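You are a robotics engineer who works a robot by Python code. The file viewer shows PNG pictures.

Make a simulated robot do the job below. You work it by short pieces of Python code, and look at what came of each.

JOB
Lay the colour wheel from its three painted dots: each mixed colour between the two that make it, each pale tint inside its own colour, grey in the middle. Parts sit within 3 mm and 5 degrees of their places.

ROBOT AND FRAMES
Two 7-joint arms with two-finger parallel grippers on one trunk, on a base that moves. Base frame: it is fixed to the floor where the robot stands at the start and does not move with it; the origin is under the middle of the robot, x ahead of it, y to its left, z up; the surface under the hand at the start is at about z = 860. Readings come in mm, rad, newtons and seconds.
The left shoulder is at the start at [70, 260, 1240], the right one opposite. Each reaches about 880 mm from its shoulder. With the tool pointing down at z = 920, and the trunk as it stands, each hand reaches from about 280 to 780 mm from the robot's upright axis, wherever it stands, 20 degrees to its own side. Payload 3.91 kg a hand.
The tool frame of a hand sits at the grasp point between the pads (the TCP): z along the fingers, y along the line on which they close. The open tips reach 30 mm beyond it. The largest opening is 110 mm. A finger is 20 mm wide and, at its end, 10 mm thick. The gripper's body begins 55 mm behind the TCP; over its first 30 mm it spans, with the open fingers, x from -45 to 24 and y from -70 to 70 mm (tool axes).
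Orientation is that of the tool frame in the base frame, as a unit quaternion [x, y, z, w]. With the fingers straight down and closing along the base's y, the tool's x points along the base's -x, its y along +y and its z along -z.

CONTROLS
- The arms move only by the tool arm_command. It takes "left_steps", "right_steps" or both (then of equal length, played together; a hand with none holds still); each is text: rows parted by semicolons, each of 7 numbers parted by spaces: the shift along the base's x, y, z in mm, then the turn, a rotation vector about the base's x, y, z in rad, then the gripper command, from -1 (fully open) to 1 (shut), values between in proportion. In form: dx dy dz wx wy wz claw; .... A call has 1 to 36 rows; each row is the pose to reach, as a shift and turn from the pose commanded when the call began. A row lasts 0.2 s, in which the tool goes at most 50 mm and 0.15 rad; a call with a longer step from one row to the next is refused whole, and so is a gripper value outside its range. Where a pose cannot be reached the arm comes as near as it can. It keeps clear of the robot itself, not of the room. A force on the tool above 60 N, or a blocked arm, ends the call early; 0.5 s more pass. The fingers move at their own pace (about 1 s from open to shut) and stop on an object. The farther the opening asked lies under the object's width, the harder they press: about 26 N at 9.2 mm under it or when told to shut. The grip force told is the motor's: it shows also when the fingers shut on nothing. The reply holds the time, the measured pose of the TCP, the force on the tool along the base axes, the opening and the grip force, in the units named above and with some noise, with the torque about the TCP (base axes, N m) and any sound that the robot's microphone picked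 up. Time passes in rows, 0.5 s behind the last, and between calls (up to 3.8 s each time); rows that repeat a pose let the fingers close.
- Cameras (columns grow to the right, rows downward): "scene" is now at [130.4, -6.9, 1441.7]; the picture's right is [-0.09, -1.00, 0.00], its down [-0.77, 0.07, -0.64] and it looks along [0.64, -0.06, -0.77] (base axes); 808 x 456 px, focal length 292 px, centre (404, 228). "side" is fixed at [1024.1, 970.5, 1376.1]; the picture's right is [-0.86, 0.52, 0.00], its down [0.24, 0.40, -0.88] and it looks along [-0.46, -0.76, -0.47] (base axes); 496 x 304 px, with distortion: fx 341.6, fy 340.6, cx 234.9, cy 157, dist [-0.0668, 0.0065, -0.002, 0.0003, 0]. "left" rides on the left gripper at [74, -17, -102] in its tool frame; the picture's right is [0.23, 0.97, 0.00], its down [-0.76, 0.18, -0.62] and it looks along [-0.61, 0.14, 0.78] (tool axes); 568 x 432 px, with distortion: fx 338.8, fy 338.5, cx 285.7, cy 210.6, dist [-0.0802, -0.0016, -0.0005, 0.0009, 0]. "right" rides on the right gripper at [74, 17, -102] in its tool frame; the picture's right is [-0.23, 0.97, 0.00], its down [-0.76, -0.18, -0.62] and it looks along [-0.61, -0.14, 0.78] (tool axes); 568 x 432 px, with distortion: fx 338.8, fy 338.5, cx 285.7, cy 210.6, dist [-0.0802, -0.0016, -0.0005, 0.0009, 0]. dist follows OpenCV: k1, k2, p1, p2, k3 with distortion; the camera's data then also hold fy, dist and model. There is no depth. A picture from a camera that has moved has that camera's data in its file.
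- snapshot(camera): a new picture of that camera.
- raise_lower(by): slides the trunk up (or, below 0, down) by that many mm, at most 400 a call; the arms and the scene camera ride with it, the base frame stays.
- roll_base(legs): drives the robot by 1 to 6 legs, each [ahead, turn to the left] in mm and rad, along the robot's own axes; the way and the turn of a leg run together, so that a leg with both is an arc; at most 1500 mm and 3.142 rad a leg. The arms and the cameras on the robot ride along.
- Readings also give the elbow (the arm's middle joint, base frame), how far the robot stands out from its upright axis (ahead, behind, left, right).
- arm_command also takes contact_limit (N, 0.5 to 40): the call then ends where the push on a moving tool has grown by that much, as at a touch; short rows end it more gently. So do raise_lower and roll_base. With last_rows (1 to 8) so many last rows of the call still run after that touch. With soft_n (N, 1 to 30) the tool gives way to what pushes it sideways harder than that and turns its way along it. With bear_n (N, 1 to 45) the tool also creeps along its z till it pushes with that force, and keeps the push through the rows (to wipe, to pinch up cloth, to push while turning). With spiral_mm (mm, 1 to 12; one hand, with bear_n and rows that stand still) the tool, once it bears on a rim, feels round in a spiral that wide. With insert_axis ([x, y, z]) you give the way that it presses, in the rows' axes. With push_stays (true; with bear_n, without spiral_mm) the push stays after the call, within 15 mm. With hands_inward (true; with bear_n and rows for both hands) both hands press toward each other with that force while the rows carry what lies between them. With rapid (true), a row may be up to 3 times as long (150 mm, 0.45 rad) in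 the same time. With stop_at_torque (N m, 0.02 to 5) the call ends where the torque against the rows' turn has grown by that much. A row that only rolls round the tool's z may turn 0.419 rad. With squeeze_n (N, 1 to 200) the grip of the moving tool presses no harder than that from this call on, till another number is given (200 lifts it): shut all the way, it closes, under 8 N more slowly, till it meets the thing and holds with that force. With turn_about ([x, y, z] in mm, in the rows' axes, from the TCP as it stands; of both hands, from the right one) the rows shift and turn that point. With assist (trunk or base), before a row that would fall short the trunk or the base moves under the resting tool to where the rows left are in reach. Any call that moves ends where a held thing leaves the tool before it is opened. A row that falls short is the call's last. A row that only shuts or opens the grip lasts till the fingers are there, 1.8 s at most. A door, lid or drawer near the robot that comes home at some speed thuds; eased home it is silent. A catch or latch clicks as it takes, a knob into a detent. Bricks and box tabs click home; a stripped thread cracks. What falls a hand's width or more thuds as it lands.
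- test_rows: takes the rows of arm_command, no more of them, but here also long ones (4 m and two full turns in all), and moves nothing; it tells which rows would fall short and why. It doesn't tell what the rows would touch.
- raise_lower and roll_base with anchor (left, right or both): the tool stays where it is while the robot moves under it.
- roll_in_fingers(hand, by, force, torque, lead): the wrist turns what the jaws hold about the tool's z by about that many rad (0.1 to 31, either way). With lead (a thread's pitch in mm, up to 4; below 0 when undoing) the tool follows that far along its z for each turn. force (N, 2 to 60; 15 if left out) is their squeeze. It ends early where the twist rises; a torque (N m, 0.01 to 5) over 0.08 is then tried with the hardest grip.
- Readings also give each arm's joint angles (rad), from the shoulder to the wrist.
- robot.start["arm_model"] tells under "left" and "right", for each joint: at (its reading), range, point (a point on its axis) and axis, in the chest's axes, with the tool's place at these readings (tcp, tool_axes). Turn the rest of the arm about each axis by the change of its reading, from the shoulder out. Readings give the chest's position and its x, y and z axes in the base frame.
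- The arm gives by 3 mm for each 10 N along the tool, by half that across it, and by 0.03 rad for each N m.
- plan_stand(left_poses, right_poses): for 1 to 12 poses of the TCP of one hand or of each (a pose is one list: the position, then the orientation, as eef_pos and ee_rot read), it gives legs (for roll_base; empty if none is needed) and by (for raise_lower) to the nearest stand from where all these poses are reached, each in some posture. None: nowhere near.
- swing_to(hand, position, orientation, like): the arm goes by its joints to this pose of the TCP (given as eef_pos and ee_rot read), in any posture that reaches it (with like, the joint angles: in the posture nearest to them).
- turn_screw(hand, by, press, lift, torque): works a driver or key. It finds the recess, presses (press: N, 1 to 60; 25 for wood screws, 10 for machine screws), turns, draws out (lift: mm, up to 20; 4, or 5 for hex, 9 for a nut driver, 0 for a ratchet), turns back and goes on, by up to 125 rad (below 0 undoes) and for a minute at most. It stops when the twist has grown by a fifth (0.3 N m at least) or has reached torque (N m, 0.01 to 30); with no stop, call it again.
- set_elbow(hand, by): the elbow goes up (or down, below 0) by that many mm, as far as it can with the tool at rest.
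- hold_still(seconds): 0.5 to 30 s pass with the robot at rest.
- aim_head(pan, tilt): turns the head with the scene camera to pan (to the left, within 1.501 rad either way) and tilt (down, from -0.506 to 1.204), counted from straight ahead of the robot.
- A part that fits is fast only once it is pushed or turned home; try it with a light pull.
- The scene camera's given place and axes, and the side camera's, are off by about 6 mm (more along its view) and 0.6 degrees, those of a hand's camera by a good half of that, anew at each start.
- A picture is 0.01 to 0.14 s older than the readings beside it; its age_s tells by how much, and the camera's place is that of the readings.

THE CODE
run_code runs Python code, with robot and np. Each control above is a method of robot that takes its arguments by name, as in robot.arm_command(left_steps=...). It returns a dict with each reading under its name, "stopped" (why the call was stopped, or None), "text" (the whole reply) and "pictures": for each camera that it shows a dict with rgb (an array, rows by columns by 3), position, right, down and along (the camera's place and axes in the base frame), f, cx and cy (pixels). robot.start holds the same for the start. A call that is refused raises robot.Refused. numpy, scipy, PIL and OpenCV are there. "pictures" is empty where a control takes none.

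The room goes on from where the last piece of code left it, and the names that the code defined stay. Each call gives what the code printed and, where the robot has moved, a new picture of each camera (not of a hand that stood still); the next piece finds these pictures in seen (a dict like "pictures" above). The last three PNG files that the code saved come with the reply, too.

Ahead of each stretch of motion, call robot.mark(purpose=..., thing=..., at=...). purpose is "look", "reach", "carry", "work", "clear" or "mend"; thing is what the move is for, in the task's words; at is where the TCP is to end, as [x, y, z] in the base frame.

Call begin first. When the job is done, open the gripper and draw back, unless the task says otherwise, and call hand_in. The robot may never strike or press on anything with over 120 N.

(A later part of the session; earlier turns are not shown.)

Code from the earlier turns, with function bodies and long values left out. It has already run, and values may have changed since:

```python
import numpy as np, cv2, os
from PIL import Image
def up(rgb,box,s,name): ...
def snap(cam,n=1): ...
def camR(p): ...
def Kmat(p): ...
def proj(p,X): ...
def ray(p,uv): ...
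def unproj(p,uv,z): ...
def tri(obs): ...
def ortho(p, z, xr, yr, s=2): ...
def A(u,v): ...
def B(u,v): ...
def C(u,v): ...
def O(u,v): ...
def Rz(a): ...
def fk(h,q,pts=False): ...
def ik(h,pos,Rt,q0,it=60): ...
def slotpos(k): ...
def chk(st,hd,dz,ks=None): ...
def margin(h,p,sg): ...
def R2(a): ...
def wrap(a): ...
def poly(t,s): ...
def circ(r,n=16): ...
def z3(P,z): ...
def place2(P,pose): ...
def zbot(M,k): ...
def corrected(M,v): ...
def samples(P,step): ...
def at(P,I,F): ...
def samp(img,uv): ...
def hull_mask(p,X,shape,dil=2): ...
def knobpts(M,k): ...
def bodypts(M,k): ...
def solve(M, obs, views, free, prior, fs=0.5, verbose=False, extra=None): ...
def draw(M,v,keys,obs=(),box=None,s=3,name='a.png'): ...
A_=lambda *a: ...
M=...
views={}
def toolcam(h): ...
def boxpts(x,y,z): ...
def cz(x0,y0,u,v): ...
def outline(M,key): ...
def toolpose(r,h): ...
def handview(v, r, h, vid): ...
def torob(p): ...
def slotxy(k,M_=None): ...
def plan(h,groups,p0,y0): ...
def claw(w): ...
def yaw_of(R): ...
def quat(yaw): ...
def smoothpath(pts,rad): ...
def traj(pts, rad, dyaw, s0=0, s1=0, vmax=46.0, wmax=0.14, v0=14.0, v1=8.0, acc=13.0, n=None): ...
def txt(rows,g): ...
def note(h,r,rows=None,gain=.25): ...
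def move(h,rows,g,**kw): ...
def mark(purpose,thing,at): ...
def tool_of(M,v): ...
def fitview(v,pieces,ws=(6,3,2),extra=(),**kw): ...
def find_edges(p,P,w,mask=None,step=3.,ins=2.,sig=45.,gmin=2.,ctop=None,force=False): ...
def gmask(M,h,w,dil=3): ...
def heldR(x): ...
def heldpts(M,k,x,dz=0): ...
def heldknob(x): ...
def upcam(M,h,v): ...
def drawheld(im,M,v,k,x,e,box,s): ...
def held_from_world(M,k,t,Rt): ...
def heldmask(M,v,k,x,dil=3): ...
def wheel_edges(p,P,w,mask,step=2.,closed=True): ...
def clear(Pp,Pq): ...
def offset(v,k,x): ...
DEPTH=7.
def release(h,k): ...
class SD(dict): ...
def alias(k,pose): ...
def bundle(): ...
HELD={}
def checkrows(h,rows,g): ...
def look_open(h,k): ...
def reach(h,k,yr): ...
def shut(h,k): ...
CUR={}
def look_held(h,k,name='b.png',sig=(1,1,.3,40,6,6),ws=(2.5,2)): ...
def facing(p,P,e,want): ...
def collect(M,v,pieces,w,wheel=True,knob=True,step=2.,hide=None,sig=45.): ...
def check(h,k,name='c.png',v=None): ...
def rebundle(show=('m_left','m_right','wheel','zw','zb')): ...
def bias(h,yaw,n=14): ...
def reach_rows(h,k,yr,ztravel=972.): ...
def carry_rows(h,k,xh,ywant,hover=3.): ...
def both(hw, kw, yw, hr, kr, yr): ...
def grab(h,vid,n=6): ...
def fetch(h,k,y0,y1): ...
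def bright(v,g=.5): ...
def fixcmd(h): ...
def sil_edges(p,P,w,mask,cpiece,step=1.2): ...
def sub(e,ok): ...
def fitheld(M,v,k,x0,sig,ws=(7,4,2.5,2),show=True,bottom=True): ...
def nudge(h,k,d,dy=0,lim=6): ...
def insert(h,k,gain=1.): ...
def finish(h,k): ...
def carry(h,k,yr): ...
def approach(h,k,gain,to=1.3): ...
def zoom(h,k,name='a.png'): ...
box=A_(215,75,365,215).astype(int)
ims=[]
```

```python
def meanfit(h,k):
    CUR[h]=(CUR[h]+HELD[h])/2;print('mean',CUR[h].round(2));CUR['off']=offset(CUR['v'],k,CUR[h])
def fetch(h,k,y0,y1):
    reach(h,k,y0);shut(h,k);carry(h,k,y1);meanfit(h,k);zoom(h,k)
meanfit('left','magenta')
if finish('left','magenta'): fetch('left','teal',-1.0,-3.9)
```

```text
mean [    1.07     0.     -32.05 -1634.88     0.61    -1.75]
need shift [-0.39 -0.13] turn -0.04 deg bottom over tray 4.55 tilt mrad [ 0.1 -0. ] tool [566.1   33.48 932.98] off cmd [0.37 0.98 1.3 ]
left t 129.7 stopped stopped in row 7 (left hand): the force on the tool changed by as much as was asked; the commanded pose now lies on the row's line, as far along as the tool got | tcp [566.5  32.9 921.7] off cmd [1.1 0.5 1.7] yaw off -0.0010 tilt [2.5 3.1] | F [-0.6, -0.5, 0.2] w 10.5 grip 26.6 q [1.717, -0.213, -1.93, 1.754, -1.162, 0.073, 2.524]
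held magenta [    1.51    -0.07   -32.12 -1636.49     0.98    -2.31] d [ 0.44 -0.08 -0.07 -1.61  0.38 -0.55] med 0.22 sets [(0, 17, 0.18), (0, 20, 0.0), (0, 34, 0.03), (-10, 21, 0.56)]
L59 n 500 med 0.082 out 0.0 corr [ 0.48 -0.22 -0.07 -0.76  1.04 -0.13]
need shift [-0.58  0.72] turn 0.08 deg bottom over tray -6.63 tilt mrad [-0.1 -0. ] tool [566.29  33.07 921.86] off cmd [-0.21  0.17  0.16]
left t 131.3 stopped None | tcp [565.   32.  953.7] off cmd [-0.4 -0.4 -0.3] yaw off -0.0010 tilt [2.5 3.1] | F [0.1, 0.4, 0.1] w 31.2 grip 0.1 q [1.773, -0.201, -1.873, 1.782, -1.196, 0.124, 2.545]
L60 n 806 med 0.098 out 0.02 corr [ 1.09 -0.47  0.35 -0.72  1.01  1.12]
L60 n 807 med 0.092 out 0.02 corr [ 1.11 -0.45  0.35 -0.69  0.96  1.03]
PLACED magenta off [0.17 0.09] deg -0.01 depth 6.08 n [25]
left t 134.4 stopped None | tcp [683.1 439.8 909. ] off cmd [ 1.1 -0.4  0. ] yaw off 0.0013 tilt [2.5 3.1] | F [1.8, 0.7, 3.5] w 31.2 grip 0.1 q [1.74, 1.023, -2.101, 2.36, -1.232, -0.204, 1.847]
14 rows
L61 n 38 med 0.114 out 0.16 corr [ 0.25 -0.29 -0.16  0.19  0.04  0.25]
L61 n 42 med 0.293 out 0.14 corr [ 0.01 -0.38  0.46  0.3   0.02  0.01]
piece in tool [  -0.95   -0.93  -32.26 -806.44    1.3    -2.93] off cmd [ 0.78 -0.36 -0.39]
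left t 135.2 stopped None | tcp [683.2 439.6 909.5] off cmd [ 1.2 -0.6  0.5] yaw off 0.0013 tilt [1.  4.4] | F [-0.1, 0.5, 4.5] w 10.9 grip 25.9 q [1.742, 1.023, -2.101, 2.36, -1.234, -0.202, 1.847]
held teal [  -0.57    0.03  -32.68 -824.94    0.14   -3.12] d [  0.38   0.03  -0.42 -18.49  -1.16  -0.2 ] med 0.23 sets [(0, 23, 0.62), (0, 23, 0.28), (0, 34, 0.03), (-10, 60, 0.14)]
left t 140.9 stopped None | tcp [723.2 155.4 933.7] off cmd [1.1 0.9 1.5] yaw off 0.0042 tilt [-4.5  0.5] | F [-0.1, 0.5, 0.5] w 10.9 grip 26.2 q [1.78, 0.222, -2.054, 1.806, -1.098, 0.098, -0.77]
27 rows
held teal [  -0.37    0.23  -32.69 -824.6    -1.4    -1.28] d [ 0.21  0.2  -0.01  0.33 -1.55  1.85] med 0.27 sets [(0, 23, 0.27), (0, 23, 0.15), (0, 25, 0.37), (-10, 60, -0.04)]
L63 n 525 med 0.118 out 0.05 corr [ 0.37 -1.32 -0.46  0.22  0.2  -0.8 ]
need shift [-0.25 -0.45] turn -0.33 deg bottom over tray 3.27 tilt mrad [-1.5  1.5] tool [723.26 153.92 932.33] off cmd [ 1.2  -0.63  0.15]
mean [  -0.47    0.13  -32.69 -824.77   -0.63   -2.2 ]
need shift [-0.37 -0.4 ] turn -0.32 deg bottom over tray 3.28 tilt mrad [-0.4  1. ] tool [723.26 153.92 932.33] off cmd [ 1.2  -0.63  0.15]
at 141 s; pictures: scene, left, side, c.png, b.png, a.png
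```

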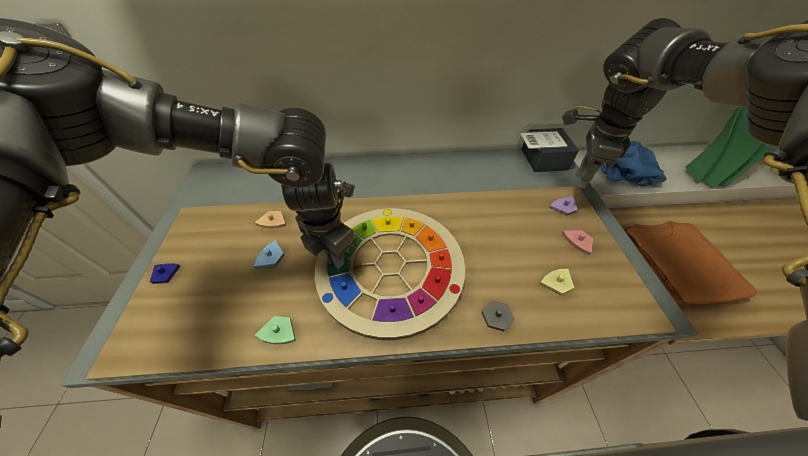

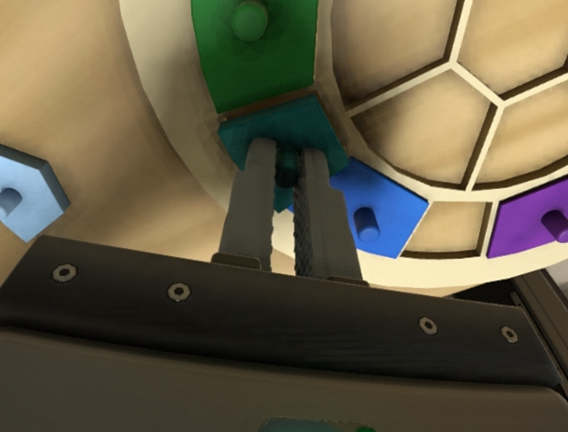

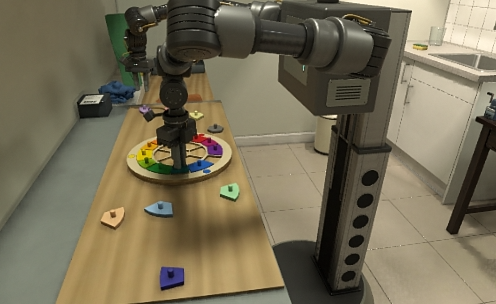

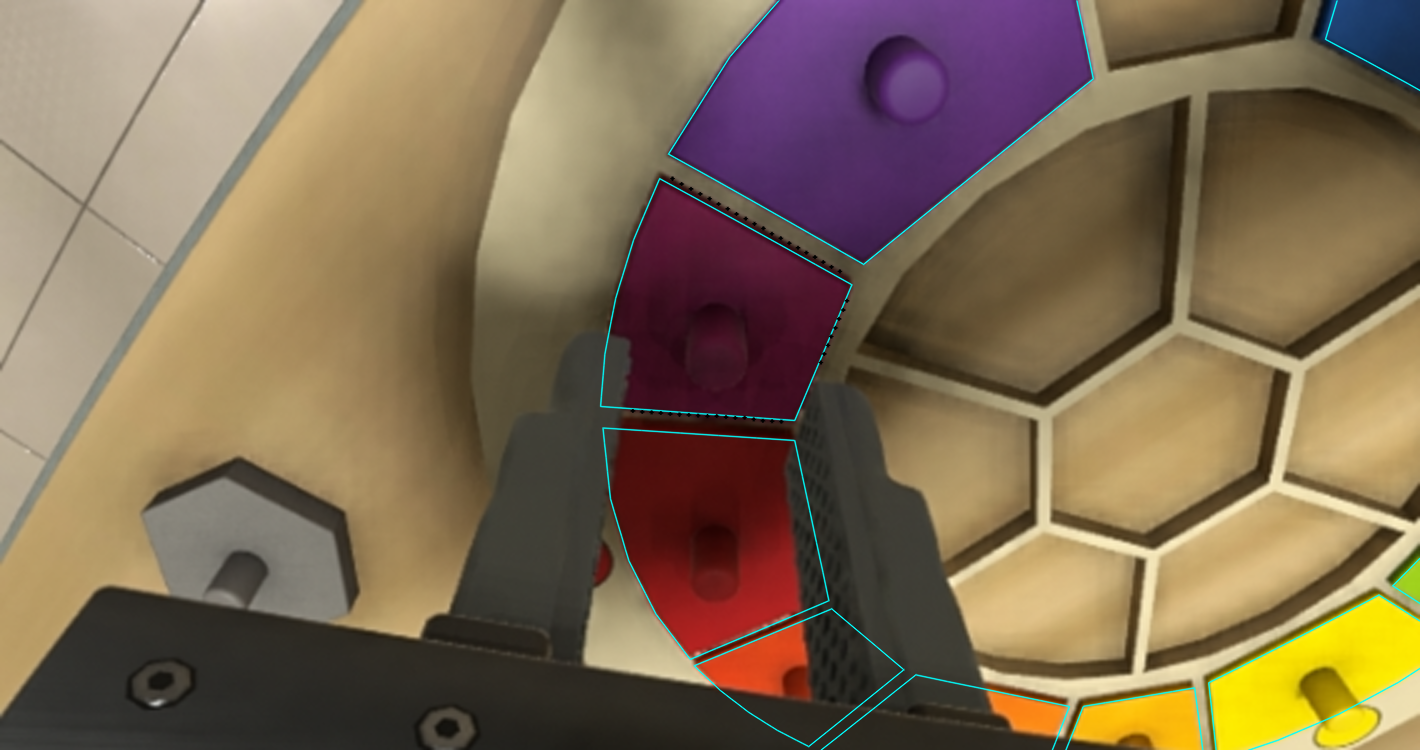

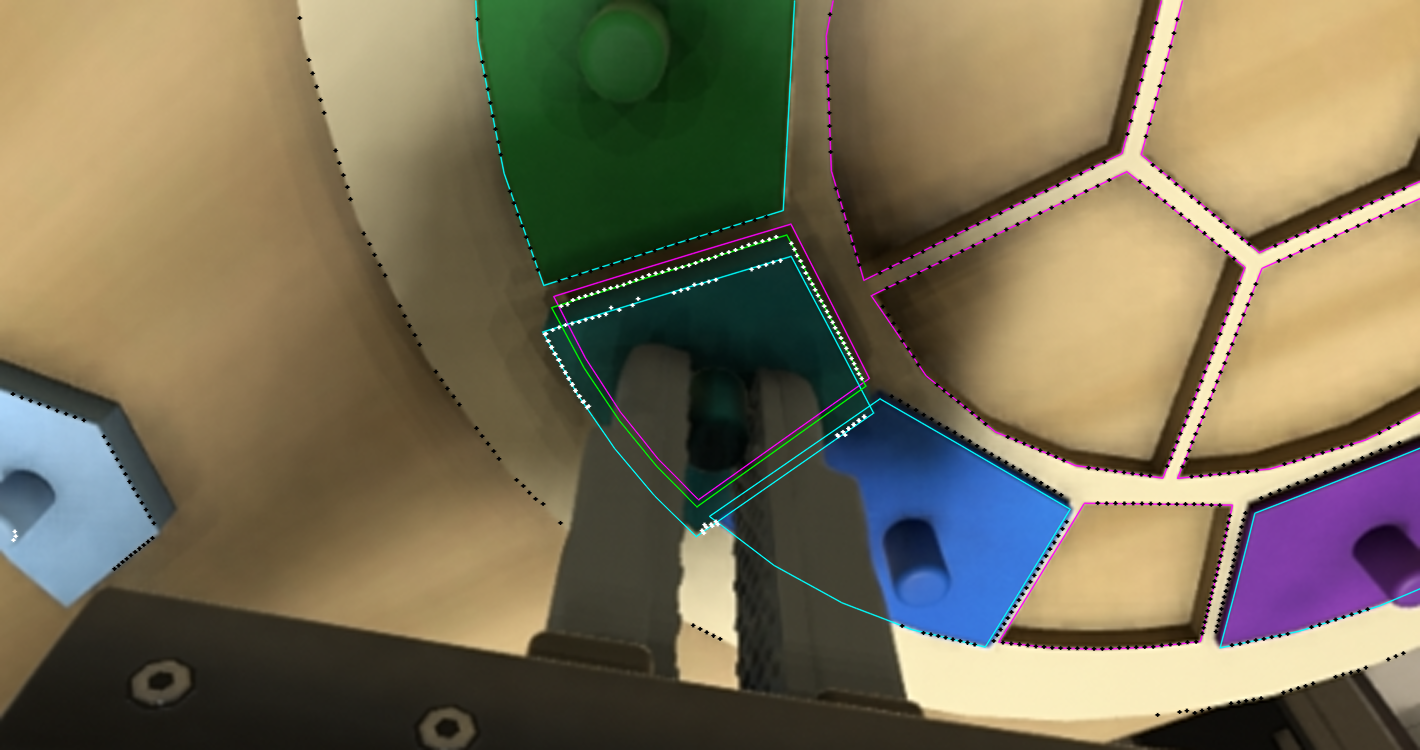

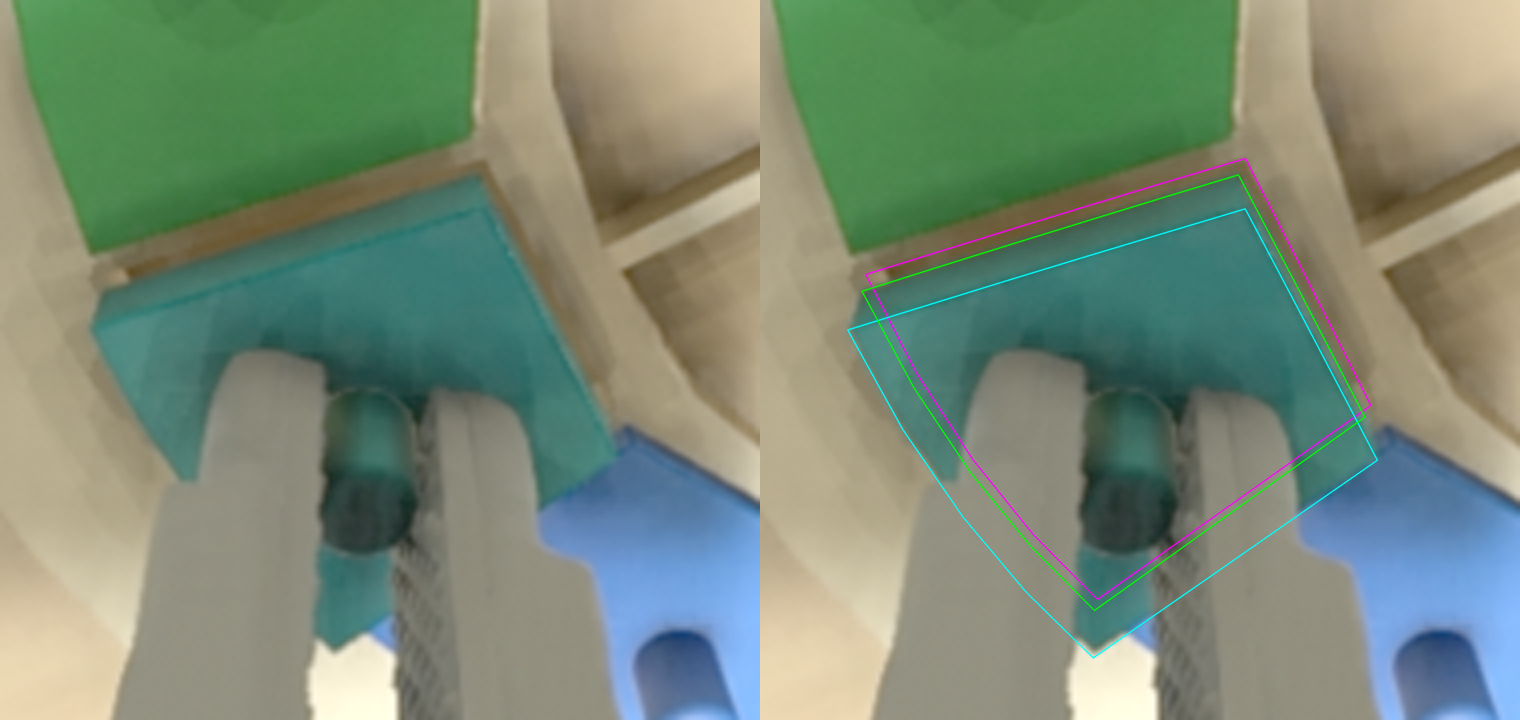

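```python
GAP=3.5
if finish('left','teal'): fetch('left','indigo',-3.9,-1.28)
```

```text
left t 142.6 stopped stopped in row 6 (left hand): the force on the tool changed by as much as was asked; the commanded pose now lies on the row's line, as far along as the tool got | tcp [722.5 154.7 929.7] off cmd [0.8 0.5 7.9] yaw off 0.0008 tilt [-1.7  1.1] | F [-0.9, 1.3, -0.5] w 10.9 grip 25.9 q [1.77, 0.218, -2.059, 1.798, -1.096, 0.094, -0.785]
held teal [  -0.17    0.2   -32.9  -827.93   -3.87   -3.02] d [ 0.3   0.07 -0.21 -3.16 -3.24 -0.82] med 0.21 sets [(0, 18, 0.36), (0, 23, 0.25), (0, 31, 0.02), (-10, 60, 0.15)]
L64 n 490 med 0.121 out 0.05 corr [-0.3  -2.15 -0.18  0.41  1.02  0.13]
need shift [-0.41 -0.61] turn 0.40 deg bottom over tray -1.54 tilt mrad [-1.4 -3.1] tool [723.54 153.78 927.73] off cmd [ 1.04 -0.92 -1.97]
NOT IN
at 143 s; pictures: scene, left, side, b.png
```

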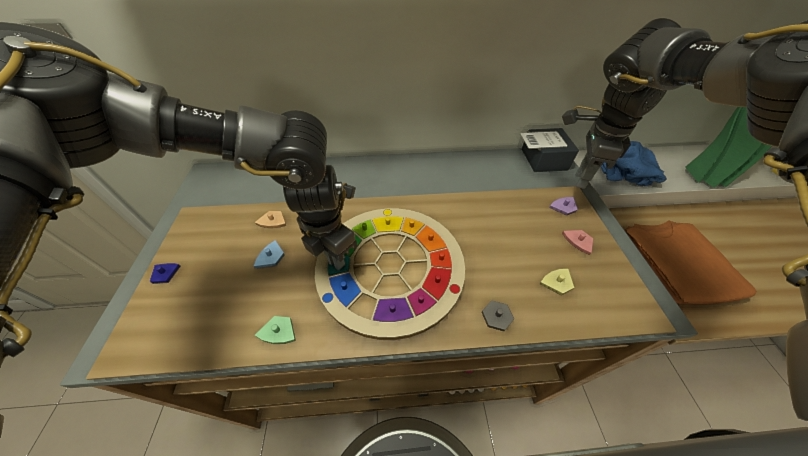

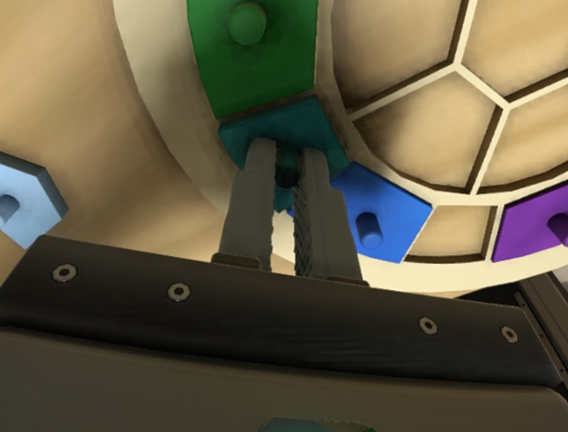

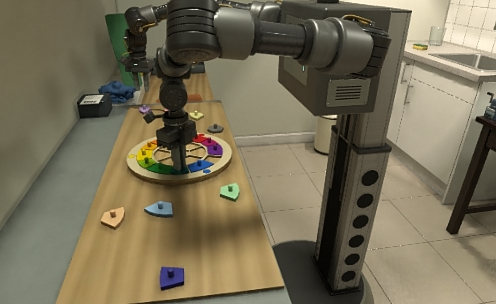

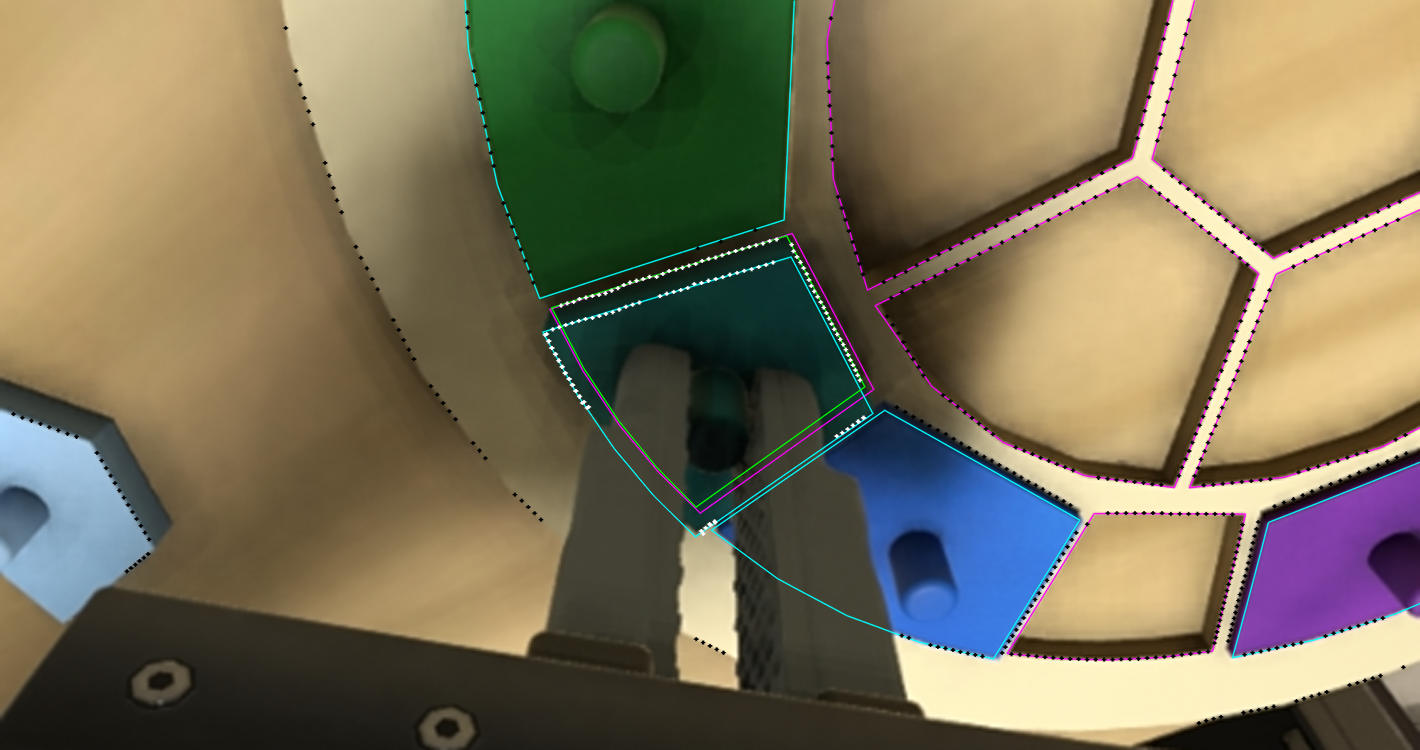

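```python
if nudge('left','teal',[-.35,-.45],np.radians(.3)):
    release('left','teal');fetch('left','indigo',-3.9,-1.28)
```

```text
left t 144.1 stopped None | tcp [722.4 154.5 922.6] off cmd [1.  0.8 0.2] yaw off 0.0045 tilt [-0.6  2.8] | F [-1.6, 0.5, 0.5] w 10.9 grip 25.6 q [1.761, 0.216, -2.061, 1.792, -1.093, 0.087, -0.78]
held teal [  -0.47    0.07  -32.94 -826.33   -5.19   -1.53] d [ 0.   -0.05 -0.26 -1.56 -4.56  0.67] med 0.31 sets [(0, 23, 0.4), (0, 23, 0.11), (0, 34, 0.06), (-10, 59, 0.2)]
L65 n 467 med 0.124 out 0.04 corr [-0.02 -0.78 -1.04  0.5   0.28  0.67]
need shift [-0.47 -0.34] turn -0.17 deg bottom over tray -6.29 tilt mrad [-2.4 -2.1] tool [723.37 153.74 923.02] off cmd [1.98 0.01 0.63]
left t 145.8 stopped None | tcp [723.  154.5 954.9] off cmd [1.6 0.8 0.5] yaw off 0.0028 tilt [-0.6  2.8] | F [-0.6, 0.0, 0.5] w 31.5 grip 0.1 q [1.817, 0.229, -2.028, 1.819, -1.126, 0.14, -0.766]
L66 n 681 med 0.115 out 0.04 corr [-0.23 -1.26 -0.56  0.46  0.99 -1.32]
L66 n 712 med 0.109 out 0.04 corr [-0.26 -1.26 -0.57  0.46  1.05 -1.27]
PLACED teal off [0.4  0.26] deg 0.11 depth 7.46 n [34]
left t 149.0 stopped None | tcp [891.2 504.1 909.5] off cmd [ 1.9  0.  -0.4] yaw off 0.0003 tilt [-0.6  2.8] | F [-0.2, -0.5, -0.4] w 31.5 grip 0.1 q [1.787, 0.941, -2.213, 1.484, -1.117, 0.168, -1.792]
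14 rows
L67 n 30 med 0.078 out 0.0 corr [ 0.31 -1.23 -1.39  0.24  0.2   0.02]
L67 n 47 med 0.08 out 0.13 corr [-0.01  0.3  -0.36 -0.18  0.05  0.04]
piece in tool [    1.06     0.52   -33.57 -2408.13    -2.02     1.25] off cmd [1.24 0.38 0.01]
left t 149.8 stopped None | tcp [891.4 503.8 909.4] off cmd [ 2.1 -0.3 -0.5] yaw off 0.0003 tilt [-0.6  2.8] | F [-0.6, 0.5, 0.2] w 10.8 grip 25.4 q [1.787, 0.941, -2.213, 1.482, -1.117, 0.168, -1.792]
held indigo [    1.35     0.33   -33.49 -2404.67    -1.47     1.62] d [0.29 0.33 0.07 3.46 0.55 0.37] med 0.22 sets [(0, 13, -0.26), (0, 13, 0.18), (0, 40, 0.01), (-10, 62, -0.05)]
left t 155.2 stopped None | tcp [611.7 139.8 932.8] off cmd [ 2.6  1.  -0.2] yaw off -0.0039 tilt [ 1.4 -1.5] | F [-0.6, -0.1, 0.2] w 10.8 grip 25.7 q [1.723, 0.091, -1.916, 2.066, -1.208, -0.023, 2.234]
25 rows
held indigo [    1.28     0.41   -33.49 -2406.2     -2.44     2.89] d [-0.07  0.08  0.   -1.53 -0.97  1.27] med 0.28 sets [(0, 12, -0.1), (0, 12, 0.15), (0, 40, 0.11), (-10, 74, -0.38)]
L69 n 493 med 0.137 out 0.05 corr [ 0.29  0.1  -0.37 -0.52 -0.1   0.18]
need shift [-1.26 -0.18] turn 0.30 deg bottom over tray 3.44 tilt mrad [ 1.1 -3.2] tool [610.57 139.45 933.3 ] off cmd [1.5  0.65 0.34]
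mean [    1.32     0.37   -33.49 -2405.43    -1.95     2.25]
need shift [-1.22 -0.15] turn 0.26 deg bottom over tray 3.44 tilt mrad [ 0.6 -2.5] tool [610.57 139.45 933.3 ] off cmd [1.5  0.65 0.34]
at 155 s; pictures: scene, left, side, c.png, b.png, a.png
```

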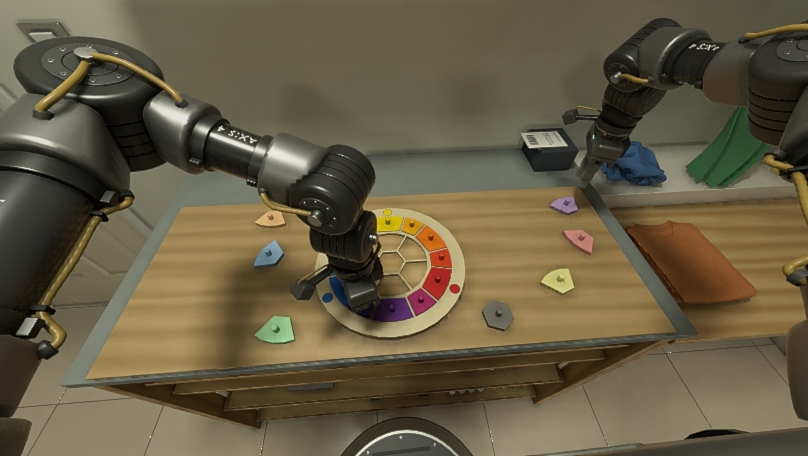

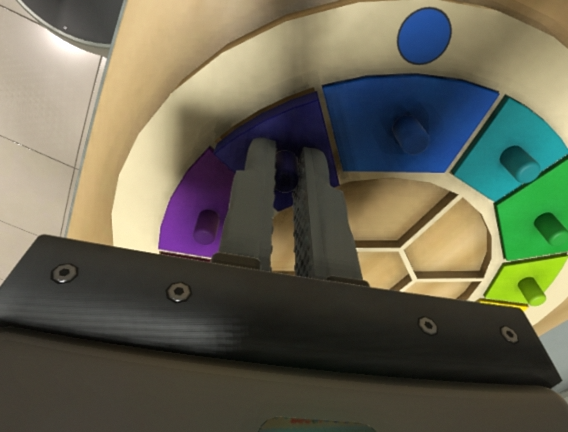

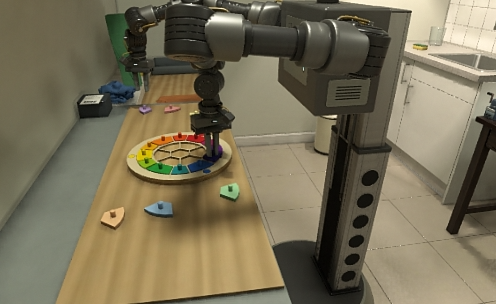

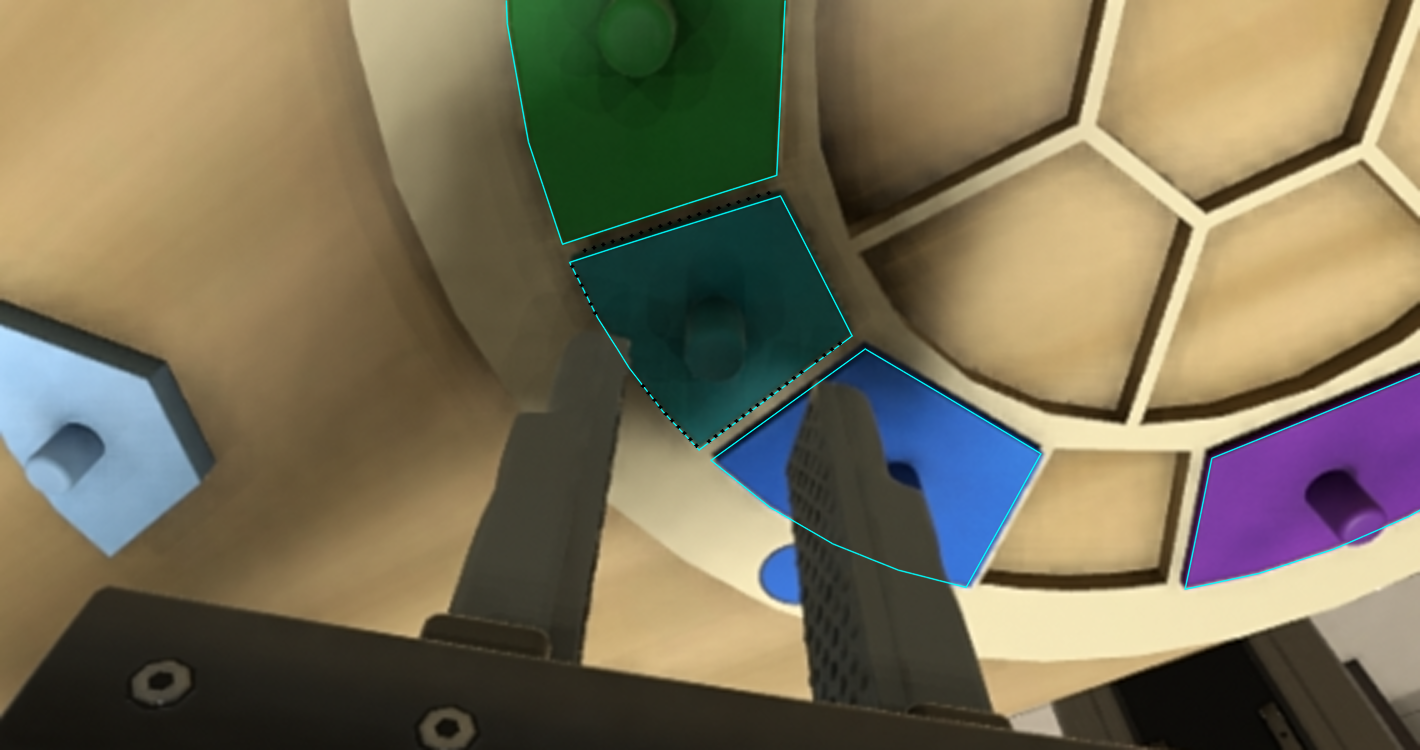

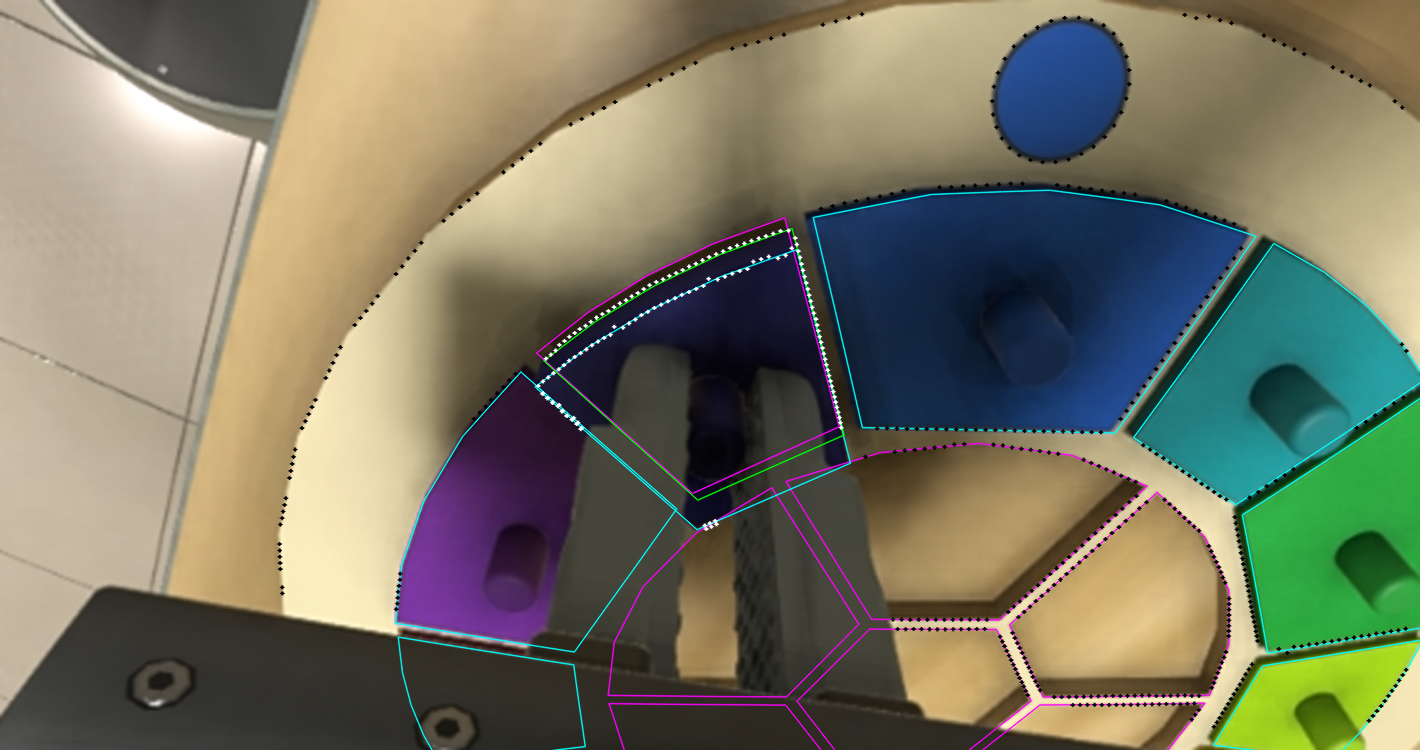

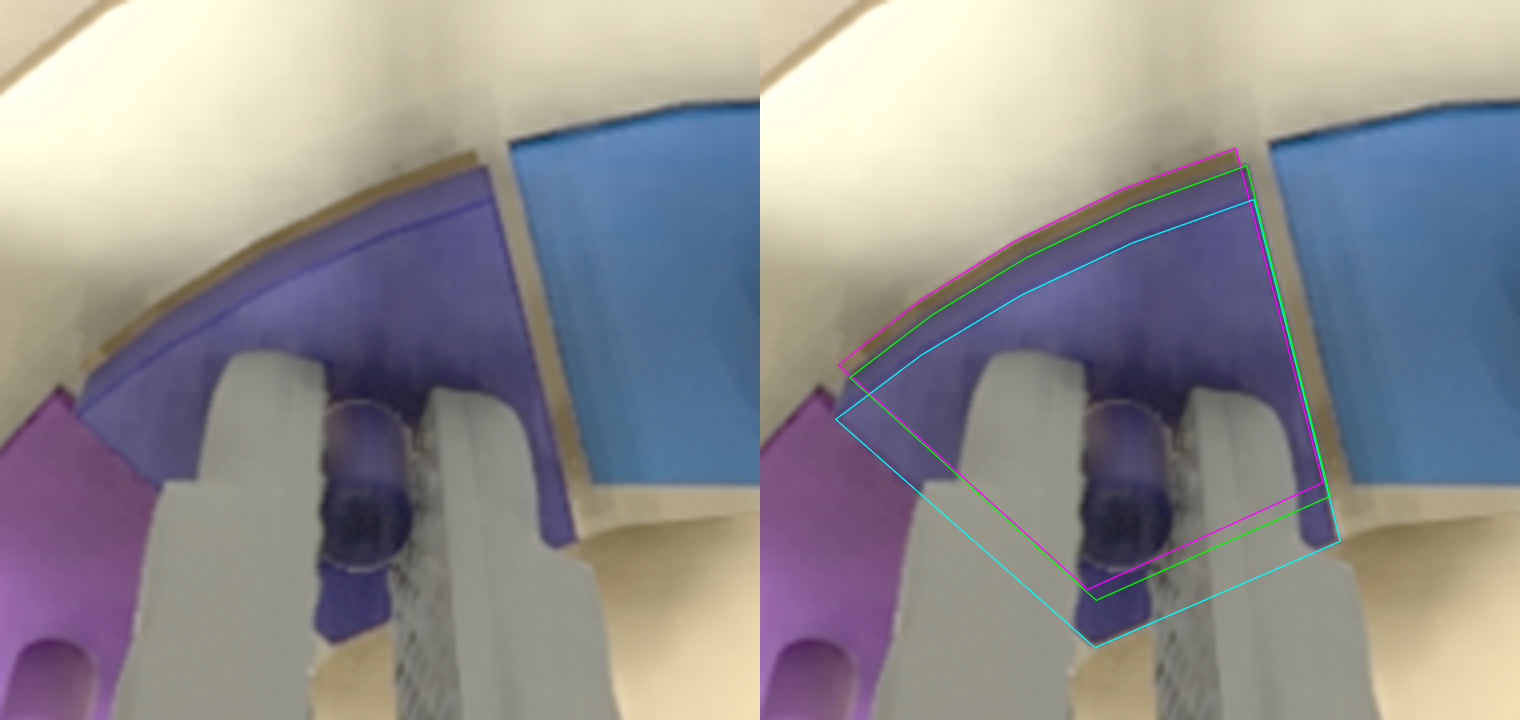

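```python
def insert(h,k,gain=1.):
    d,dy,hz=CUR['off'];tot=hz+DEPTH-.05;d=d*gain;HELD[h]=CUR[h]
    zs=[max(hz-2.2,0)*.7,max(hz-1.2,0.2)]+list(np.linspace(hz+.5,tot,5))
    rows=np.array([np.r_[d,-z,0,0,dy] for z in zs])
    r=move(h,rows,1,contact_limit=8)
    o=look_held(h,k,sig=(.7,.7,.4,40,12,12),ws=(1.5,1.5))
    if r['stopped']: fixcmd(h)
    return o[2]<-5
if finish('left','indigo'): fetch('left','lblue',-1.8,-.84)
```

```text
left t 156.9 stopped None | tcp [608.  139.  924.2] off cmd [0.  0.3 1.6] yaw off 0.0016 tilt [ 1.4 -1.5] | F [1.5, -1.4, 0.5] w 10.8 grip 26.0 q [1.7, 0.086, -1.929, 2.058, -1.206, -0.047, 2.238]
held indigo [    1.33     0.13   -33.5  -2413.6     -1.66     0.06] d [ 0.01 -0.24 -0.02 -8.17  0.3  -2.2 ] med 0.17 sets [(0, 13, 0.04), (0, 13, -0.08), (0, 40, -0.02), (-10, 35, 0.03)]
L70 n 415 med 0.144 out 0.06 corr [ 1.15 -0.65  0.69  0.37 -0.38 -0.63]
need shift [0.33 0.22] turn 0.17 deg bottom over tray -6.44 tilt mrad [0.8 0.2] tool [609.26 139.12 923.43] off cmd [1.29 0.45 0.86]
left t 158.5 stopped None | tcp [608.4 138.5 954.8] off cmd [ 0.4 -0.2  0.2] yaw off 0.0016 tilt [-0.1 -2.8] | F [-0.1, 0.3, -0.4] w 31.7 grip 0.0 q [1.777, 0.096, -1.892, 2.098, -1.21, 0.026, 2.272]
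L71 n 731 med 0.149 out 0.05 corr [ 1.23 -0.38 -0.11 -0.21 -0.3   0.62]
L71 n 729 med 0.142 out 0.04 corr [ 1.16 -0.36 -0.1  -0.18 -0.05  0.56]
PLACED indigo off [-0.4  -0.04] deg -0.12 depth 7.39 n [20]
left t 161.1 stopped None | tcp [831.2 284.3 908.9] off cmd [ 1.   0.7 -0.8] yaw off 0.0030 tilt [ 2.7 -0.8] | F [0.3, -0.1, 1.0] w 31.7 grip 0.1 q [1.742, 0.534, -2.126, 1.651, -1.096, 0.11, 0.874]
11 rows
L72 n 113 med 0.106 out 0.02 corr [ 0.31 -0.22 -0.72  0.76  0.77 -1.1 ]
L72 n 133 med 0.11 out 0.09 corr [ 0.24 -0.43 -0.9   0.57  0.54  0.47]
piece in tool [   0.04    0.    -32.57 2907.75    0.25   -2.45] off cmd [ 0.89  1.03 -0.79]
left t 161.9 stopped None | tcp [831.3 284.1 908.7] off cmd [ 1.1  0.5 -1. ] yaw off 0.0030 tilt [ 2.7 -0.8] | F [0.3, 0.5, 0.6] w 10.8 grip 26.1 q [1.742, 0.532, -2.126, 1.651, -1.096, 0.11, 0.873]
held lblue [   0.11    0.26  -32.57 2894.6     0.92   -6.03] d [  0.07   0.26   0.   -13.14   0.67  -3.58] med 0.2 sets [(0, 52, -0.07), (0, 52, -0.01), (0, 60, -0.18), (-10, 60, 0.67)]
left t 165.2 stopped None | tcp [673.  105.5 932.4] off cmd [ 2.2 -0.   0.6] yaw off -0.0037 tilt [ 1.7 -1.1] | F [-0.1, -0.9, 0.6] w 10.8 grip 26.0 q [1.723, 0.087, -1.941, 1.791, -1.192, 0.072, 2.438]
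14 rows
held lblue [   0.31    0.36  -32.57 2898.27   -0.03   -6.71] d [ 0.19  0.1  -0.01  3.67 -0.95 -0.69] med 0.15 sets [(0, 43, -0.01), (0, 51, 0.08), (0, 54, -0.05), (-10, 60, 0.26)]
L74 n 531 med 0.117 out 0.02 corr [ 0.49 -1.54  0.06  0.93  0.52 -0.66]
need shift [-1.23 -0.14] turn -0.06 deg bottom over tray 2.44 tilt mrad [-2.3  3.5] tool [672.3  106.15 931.39] off cmd [ 1.47  0.64 -0.45]
mean [   0.21    0.31  -32.57 2896.44    0.45   -6.37]
need shift [-1.15 -0.22] turn 0.05 deg bottom over tray 2.45 tilt mrad [-2.6  3. ] tool [672.3  106.15 931.39] off cmd [ 1.47  0.64 -0.45]
at 165 s; pictures: scene, left, side, c.png, b.png, a.png
```

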